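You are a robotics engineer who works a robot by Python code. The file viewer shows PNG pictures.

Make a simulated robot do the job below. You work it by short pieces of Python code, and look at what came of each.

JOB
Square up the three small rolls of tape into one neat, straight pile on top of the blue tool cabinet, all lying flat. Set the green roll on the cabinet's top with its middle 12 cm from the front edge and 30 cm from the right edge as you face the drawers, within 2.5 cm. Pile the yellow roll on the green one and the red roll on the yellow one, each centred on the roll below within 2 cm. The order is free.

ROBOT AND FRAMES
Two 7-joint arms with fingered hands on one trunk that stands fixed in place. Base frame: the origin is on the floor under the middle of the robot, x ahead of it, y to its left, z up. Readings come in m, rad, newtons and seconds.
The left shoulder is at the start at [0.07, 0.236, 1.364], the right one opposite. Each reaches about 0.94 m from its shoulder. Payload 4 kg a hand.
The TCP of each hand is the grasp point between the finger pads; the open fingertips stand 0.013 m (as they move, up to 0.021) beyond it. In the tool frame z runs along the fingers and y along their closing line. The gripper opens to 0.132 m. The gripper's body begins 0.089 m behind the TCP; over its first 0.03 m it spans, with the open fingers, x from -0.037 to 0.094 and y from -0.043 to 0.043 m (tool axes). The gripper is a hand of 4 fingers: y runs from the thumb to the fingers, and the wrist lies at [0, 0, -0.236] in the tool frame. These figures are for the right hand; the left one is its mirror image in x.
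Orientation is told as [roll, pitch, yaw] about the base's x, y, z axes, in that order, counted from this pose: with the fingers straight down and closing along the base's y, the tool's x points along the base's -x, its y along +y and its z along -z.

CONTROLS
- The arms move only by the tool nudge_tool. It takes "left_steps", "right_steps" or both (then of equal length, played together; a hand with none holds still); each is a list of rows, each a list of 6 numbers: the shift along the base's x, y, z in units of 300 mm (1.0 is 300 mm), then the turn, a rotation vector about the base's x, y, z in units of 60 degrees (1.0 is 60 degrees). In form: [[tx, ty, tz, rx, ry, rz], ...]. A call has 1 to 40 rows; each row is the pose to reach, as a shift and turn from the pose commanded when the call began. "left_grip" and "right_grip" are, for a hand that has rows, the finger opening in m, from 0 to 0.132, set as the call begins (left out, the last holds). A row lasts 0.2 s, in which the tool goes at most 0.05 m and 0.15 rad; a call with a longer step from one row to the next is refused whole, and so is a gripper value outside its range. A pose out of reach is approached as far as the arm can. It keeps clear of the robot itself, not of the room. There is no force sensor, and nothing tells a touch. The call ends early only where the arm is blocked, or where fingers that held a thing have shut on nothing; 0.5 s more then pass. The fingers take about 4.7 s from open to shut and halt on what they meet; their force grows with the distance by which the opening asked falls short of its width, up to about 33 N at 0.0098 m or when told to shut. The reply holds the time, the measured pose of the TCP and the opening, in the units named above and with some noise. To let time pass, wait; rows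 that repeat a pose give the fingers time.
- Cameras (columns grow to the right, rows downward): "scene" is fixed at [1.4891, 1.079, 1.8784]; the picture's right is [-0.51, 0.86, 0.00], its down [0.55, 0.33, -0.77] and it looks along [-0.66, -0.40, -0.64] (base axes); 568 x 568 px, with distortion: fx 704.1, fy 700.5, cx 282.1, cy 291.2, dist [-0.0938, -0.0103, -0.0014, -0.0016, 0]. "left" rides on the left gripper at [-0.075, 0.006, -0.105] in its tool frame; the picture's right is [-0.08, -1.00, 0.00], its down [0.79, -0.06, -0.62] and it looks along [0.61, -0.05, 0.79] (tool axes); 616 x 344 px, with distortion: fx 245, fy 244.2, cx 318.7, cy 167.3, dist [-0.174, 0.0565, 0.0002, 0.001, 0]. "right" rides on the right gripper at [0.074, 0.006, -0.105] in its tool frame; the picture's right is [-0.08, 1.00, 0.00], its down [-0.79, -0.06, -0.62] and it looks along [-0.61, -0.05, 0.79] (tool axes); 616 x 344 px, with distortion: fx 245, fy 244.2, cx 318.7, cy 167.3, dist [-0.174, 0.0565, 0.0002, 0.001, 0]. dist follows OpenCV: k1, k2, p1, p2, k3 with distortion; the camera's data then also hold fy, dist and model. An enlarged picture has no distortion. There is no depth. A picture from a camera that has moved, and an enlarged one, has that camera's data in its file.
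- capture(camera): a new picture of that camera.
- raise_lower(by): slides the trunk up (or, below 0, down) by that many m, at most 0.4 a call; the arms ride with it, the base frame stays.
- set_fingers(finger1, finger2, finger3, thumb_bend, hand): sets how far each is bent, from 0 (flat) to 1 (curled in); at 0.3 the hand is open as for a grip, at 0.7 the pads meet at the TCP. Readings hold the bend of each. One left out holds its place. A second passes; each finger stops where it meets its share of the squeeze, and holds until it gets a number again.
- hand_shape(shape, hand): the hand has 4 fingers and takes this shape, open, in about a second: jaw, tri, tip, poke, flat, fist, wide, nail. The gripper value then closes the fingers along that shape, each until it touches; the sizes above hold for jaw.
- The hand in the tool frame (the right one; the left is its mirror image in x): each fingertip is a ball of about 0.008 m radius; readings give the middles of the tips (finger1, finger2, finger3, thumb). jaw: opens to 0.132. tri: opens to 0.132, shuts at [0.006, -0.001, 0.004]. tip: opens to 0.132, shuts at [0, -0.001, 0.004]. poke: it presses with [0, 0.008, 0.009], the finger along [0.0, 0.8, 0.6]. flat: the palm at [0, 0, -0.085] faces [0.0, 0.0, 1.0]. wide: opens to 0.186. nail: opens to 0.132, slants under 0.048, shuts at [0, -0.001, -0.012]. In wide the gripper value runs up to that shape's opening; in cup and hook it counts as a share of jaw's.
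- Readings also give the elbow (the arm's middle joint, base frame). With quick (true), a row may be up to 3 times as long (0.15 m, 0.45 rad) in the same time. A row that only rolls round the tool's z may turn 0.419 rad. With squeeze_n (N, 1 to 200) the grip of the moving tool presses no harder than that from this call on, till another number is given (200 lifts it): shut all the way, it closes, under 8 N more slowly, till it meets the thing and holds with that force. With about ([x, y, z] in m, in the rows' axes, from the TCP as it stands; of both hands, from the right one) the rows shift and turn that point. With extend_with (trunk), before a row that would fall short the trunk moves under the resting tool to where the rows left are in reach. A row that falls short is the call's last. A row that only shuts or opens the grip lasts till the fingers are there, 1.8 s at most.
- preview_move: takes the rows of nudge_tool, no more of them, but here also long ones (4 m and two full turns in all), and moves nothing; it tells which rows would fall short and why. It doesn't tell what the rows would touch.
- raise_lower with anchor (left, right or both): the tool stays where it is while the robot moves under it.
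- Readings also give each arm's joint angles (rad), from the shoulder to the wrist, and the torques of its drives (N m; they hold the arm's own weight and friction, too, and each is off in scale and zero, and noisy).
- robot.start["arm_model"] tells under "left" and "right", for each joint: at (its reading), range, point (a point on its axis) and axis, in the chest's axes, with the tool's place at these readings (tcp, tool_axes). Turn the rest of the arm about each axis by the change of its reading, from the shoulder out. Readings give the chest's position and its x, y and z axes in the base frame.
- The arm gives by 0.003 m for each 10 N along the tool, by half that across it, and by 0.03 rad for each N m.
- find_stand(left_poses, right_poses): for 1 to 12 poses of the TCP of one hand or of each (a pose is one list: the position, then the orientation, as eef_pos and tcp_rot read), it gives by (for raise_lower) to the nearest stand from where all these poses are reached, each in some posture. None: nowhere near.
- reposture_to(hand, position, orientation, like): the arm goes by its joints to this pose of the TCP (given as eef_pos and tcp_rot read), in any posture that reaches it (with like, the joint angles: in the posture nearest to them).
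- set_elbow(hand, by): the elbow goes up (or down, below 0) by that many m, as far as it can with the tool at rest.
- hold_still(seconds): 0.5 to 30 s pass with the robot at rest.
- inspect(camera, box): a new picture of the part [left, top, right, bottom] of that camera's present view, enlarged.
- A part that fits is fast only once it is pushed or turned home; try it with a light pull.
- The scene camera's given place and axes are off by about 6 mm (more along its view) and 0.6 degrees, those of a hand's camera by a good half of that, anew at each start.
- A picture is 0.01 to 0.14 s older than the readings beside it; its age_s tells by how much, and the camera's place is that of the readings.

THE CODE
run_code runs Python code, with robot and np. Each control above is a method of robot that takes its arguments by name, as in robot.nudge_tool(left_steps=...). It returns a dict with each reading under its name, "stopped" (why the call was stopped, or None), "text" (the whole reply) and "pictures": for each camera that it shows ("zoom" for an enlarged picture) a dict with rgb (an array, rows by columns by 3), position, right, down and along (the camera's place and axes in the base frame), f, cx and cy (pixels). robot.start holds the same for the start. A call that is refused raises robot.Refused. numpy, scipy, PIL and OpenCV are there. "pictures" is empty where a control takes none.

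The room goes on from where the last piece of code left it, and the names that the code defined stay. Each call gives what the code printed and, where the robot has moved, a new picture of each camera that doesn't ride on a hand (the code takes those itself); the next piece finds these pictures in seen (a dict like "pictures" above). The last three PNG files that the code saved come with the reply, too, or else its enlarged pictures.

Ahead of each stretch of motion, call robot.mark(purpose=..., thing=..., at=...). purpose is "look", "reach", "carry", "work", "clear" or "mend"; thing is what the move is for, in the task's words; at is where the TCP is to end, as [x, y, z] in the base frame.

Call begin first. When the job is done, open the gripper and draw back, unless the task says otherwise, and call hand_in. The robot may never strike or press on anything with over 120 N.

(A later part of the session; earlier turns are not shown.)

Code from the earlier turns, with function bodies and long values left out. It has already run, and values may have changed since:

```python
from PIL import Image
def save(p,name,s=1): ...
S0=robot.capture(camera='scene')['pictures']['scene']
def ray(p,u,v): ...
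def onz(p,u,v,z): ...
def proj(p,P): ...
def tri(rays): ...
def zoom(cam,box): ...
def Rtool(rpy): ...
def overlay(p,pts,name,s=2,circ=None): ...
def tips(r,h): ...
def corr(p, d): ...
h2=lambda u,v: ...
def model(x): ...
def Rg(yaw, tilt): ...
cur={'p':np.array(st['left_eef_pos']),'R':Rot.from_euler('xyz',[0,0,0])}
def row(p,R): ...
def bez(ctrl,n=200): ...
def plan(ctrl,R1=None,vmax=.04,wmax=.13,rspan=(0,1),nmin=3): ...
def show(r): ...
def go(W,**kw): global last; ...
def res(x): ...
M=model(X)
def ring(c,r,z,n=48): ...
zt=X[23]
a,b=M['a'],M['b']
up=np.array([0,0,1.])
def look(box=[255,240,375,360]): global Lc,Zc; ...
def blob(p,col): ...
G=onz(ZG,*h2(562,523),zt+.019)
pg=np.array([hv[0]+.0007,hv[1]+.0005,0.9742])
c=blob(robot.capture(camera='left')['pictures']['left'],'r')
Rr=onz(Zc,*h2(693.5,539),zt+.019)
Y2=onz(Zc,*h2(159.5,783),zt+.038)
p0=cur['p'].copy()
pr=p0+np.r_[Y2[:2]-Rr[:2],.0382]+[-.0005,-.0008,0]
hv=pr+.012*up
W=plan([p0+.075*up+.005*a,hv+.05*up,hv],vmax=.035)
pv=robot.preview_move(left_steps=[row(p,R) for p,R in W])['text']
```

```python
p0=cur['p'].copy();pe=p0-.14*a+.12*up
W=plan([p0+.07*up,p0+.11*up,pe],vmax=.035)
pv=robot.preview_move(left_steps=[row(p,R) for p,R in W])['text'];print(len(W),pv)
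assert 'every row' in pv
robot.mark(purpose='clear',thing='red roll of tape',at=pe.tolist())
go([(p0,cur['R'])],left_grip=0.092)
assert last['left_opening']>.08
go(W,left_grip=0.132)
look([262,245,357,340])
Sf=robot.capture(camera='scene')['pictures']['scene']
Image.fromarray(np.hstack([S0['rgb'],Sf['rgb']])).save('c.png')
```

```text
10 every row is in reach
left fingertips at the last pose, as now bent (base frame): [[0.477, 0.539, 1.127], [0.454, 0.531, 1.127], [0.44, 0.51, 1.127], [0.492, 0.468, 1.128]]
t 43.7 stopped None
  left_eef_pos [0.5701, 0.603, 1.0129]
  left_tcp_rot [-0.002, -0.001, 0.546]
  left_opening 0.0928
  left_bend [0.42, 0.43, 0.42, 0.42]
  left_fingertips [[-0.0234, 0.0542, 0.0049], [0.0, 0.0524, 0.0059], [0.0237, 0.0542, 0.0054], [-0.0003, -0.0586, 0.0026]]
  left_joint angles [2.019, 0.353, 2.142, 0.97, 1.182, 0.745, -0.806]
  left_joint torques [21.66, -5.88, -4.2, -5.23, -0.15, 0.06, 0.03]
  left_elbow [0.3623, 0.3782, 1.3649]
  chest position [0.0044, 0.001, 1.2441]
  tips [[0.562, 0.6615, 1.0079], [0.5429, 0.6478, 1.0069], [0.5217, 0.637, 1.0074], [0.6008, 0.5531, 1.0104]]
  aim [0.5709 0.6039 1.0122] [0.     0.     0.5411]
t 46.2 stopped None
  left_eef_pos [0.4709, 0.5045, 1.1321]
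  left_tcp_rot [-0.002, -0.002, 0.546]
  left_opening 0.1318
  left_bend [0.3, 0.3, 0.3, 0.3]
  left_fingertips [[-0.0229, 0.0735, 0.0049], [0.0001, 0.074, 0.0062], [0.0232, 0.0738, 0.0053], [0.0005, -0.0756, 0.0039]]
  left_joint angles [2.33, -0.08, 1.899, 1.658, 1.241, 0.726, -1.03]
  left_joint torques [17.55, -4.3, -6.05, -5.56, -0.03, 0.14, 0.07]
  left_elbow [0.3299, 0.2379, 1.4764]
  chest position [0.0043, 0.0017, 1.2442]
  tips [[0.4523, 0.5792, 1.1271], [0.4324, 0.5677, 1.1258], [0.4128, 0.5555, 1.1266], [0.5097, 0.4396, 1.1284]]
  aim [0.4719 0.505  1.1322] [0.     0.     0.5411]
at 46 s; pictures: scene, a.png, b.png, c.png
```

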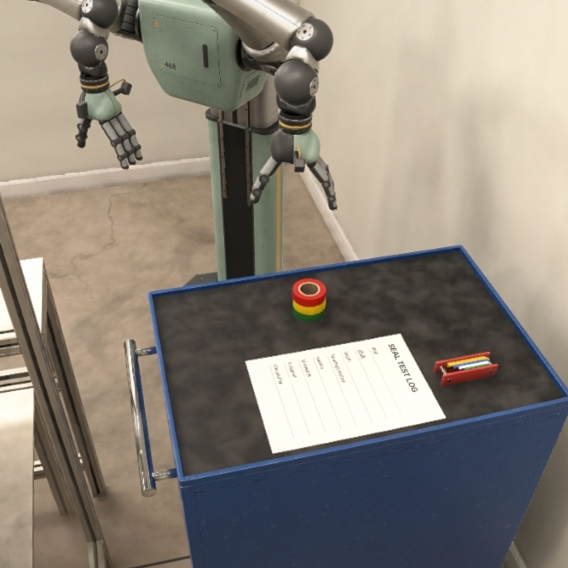

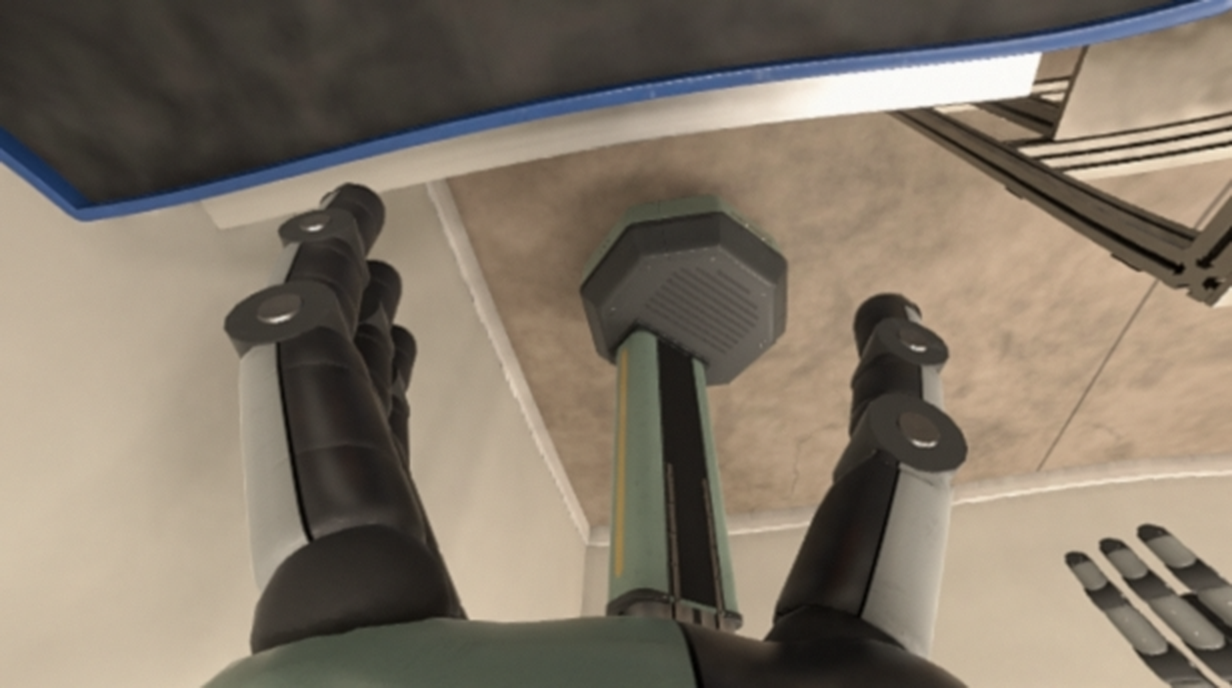

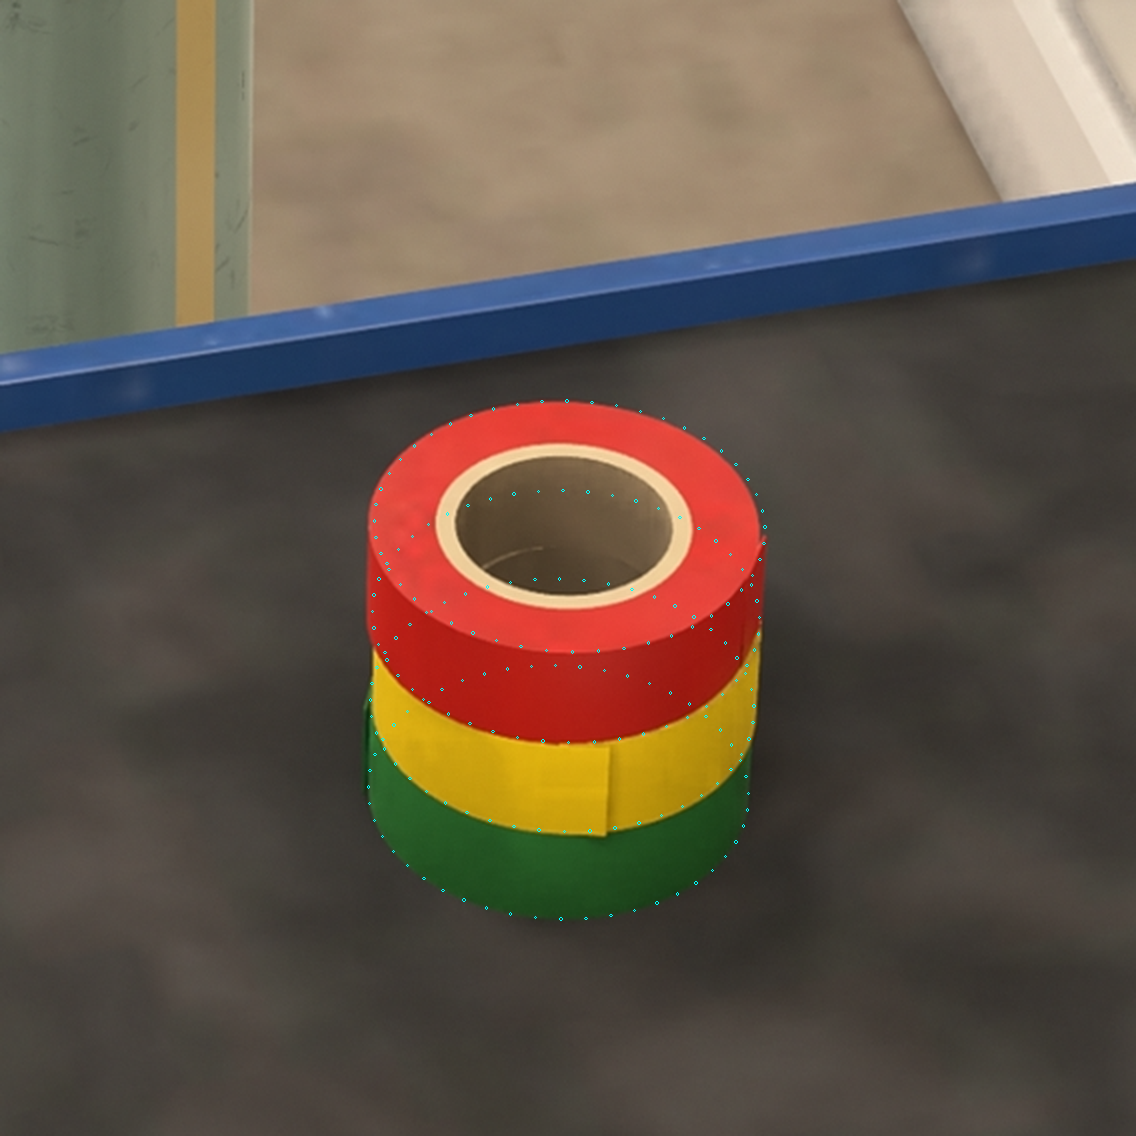

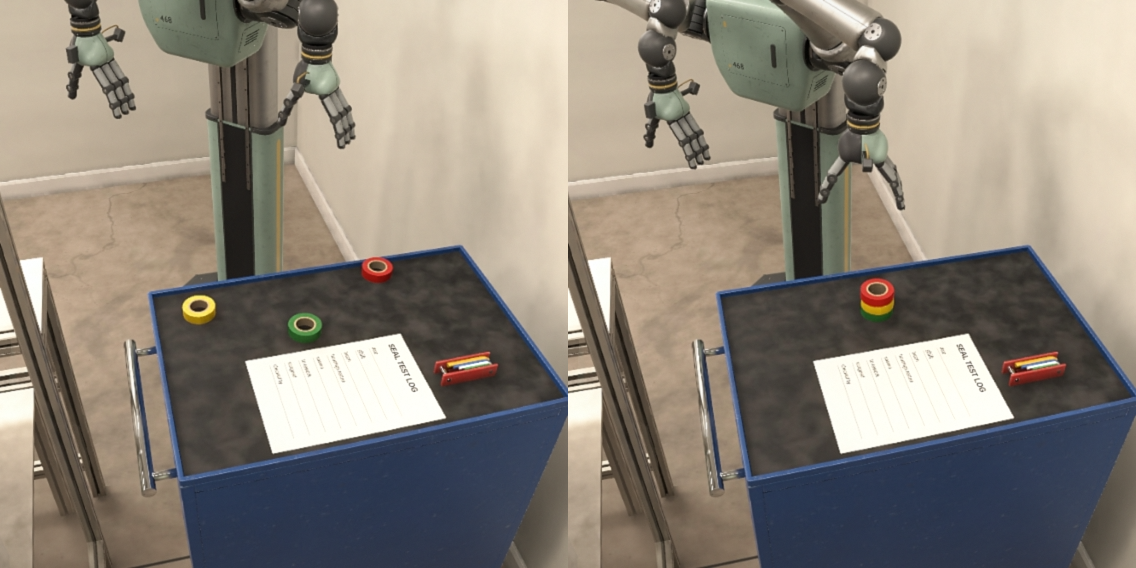

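Request:
hand_in()

```text
Handed in.
```

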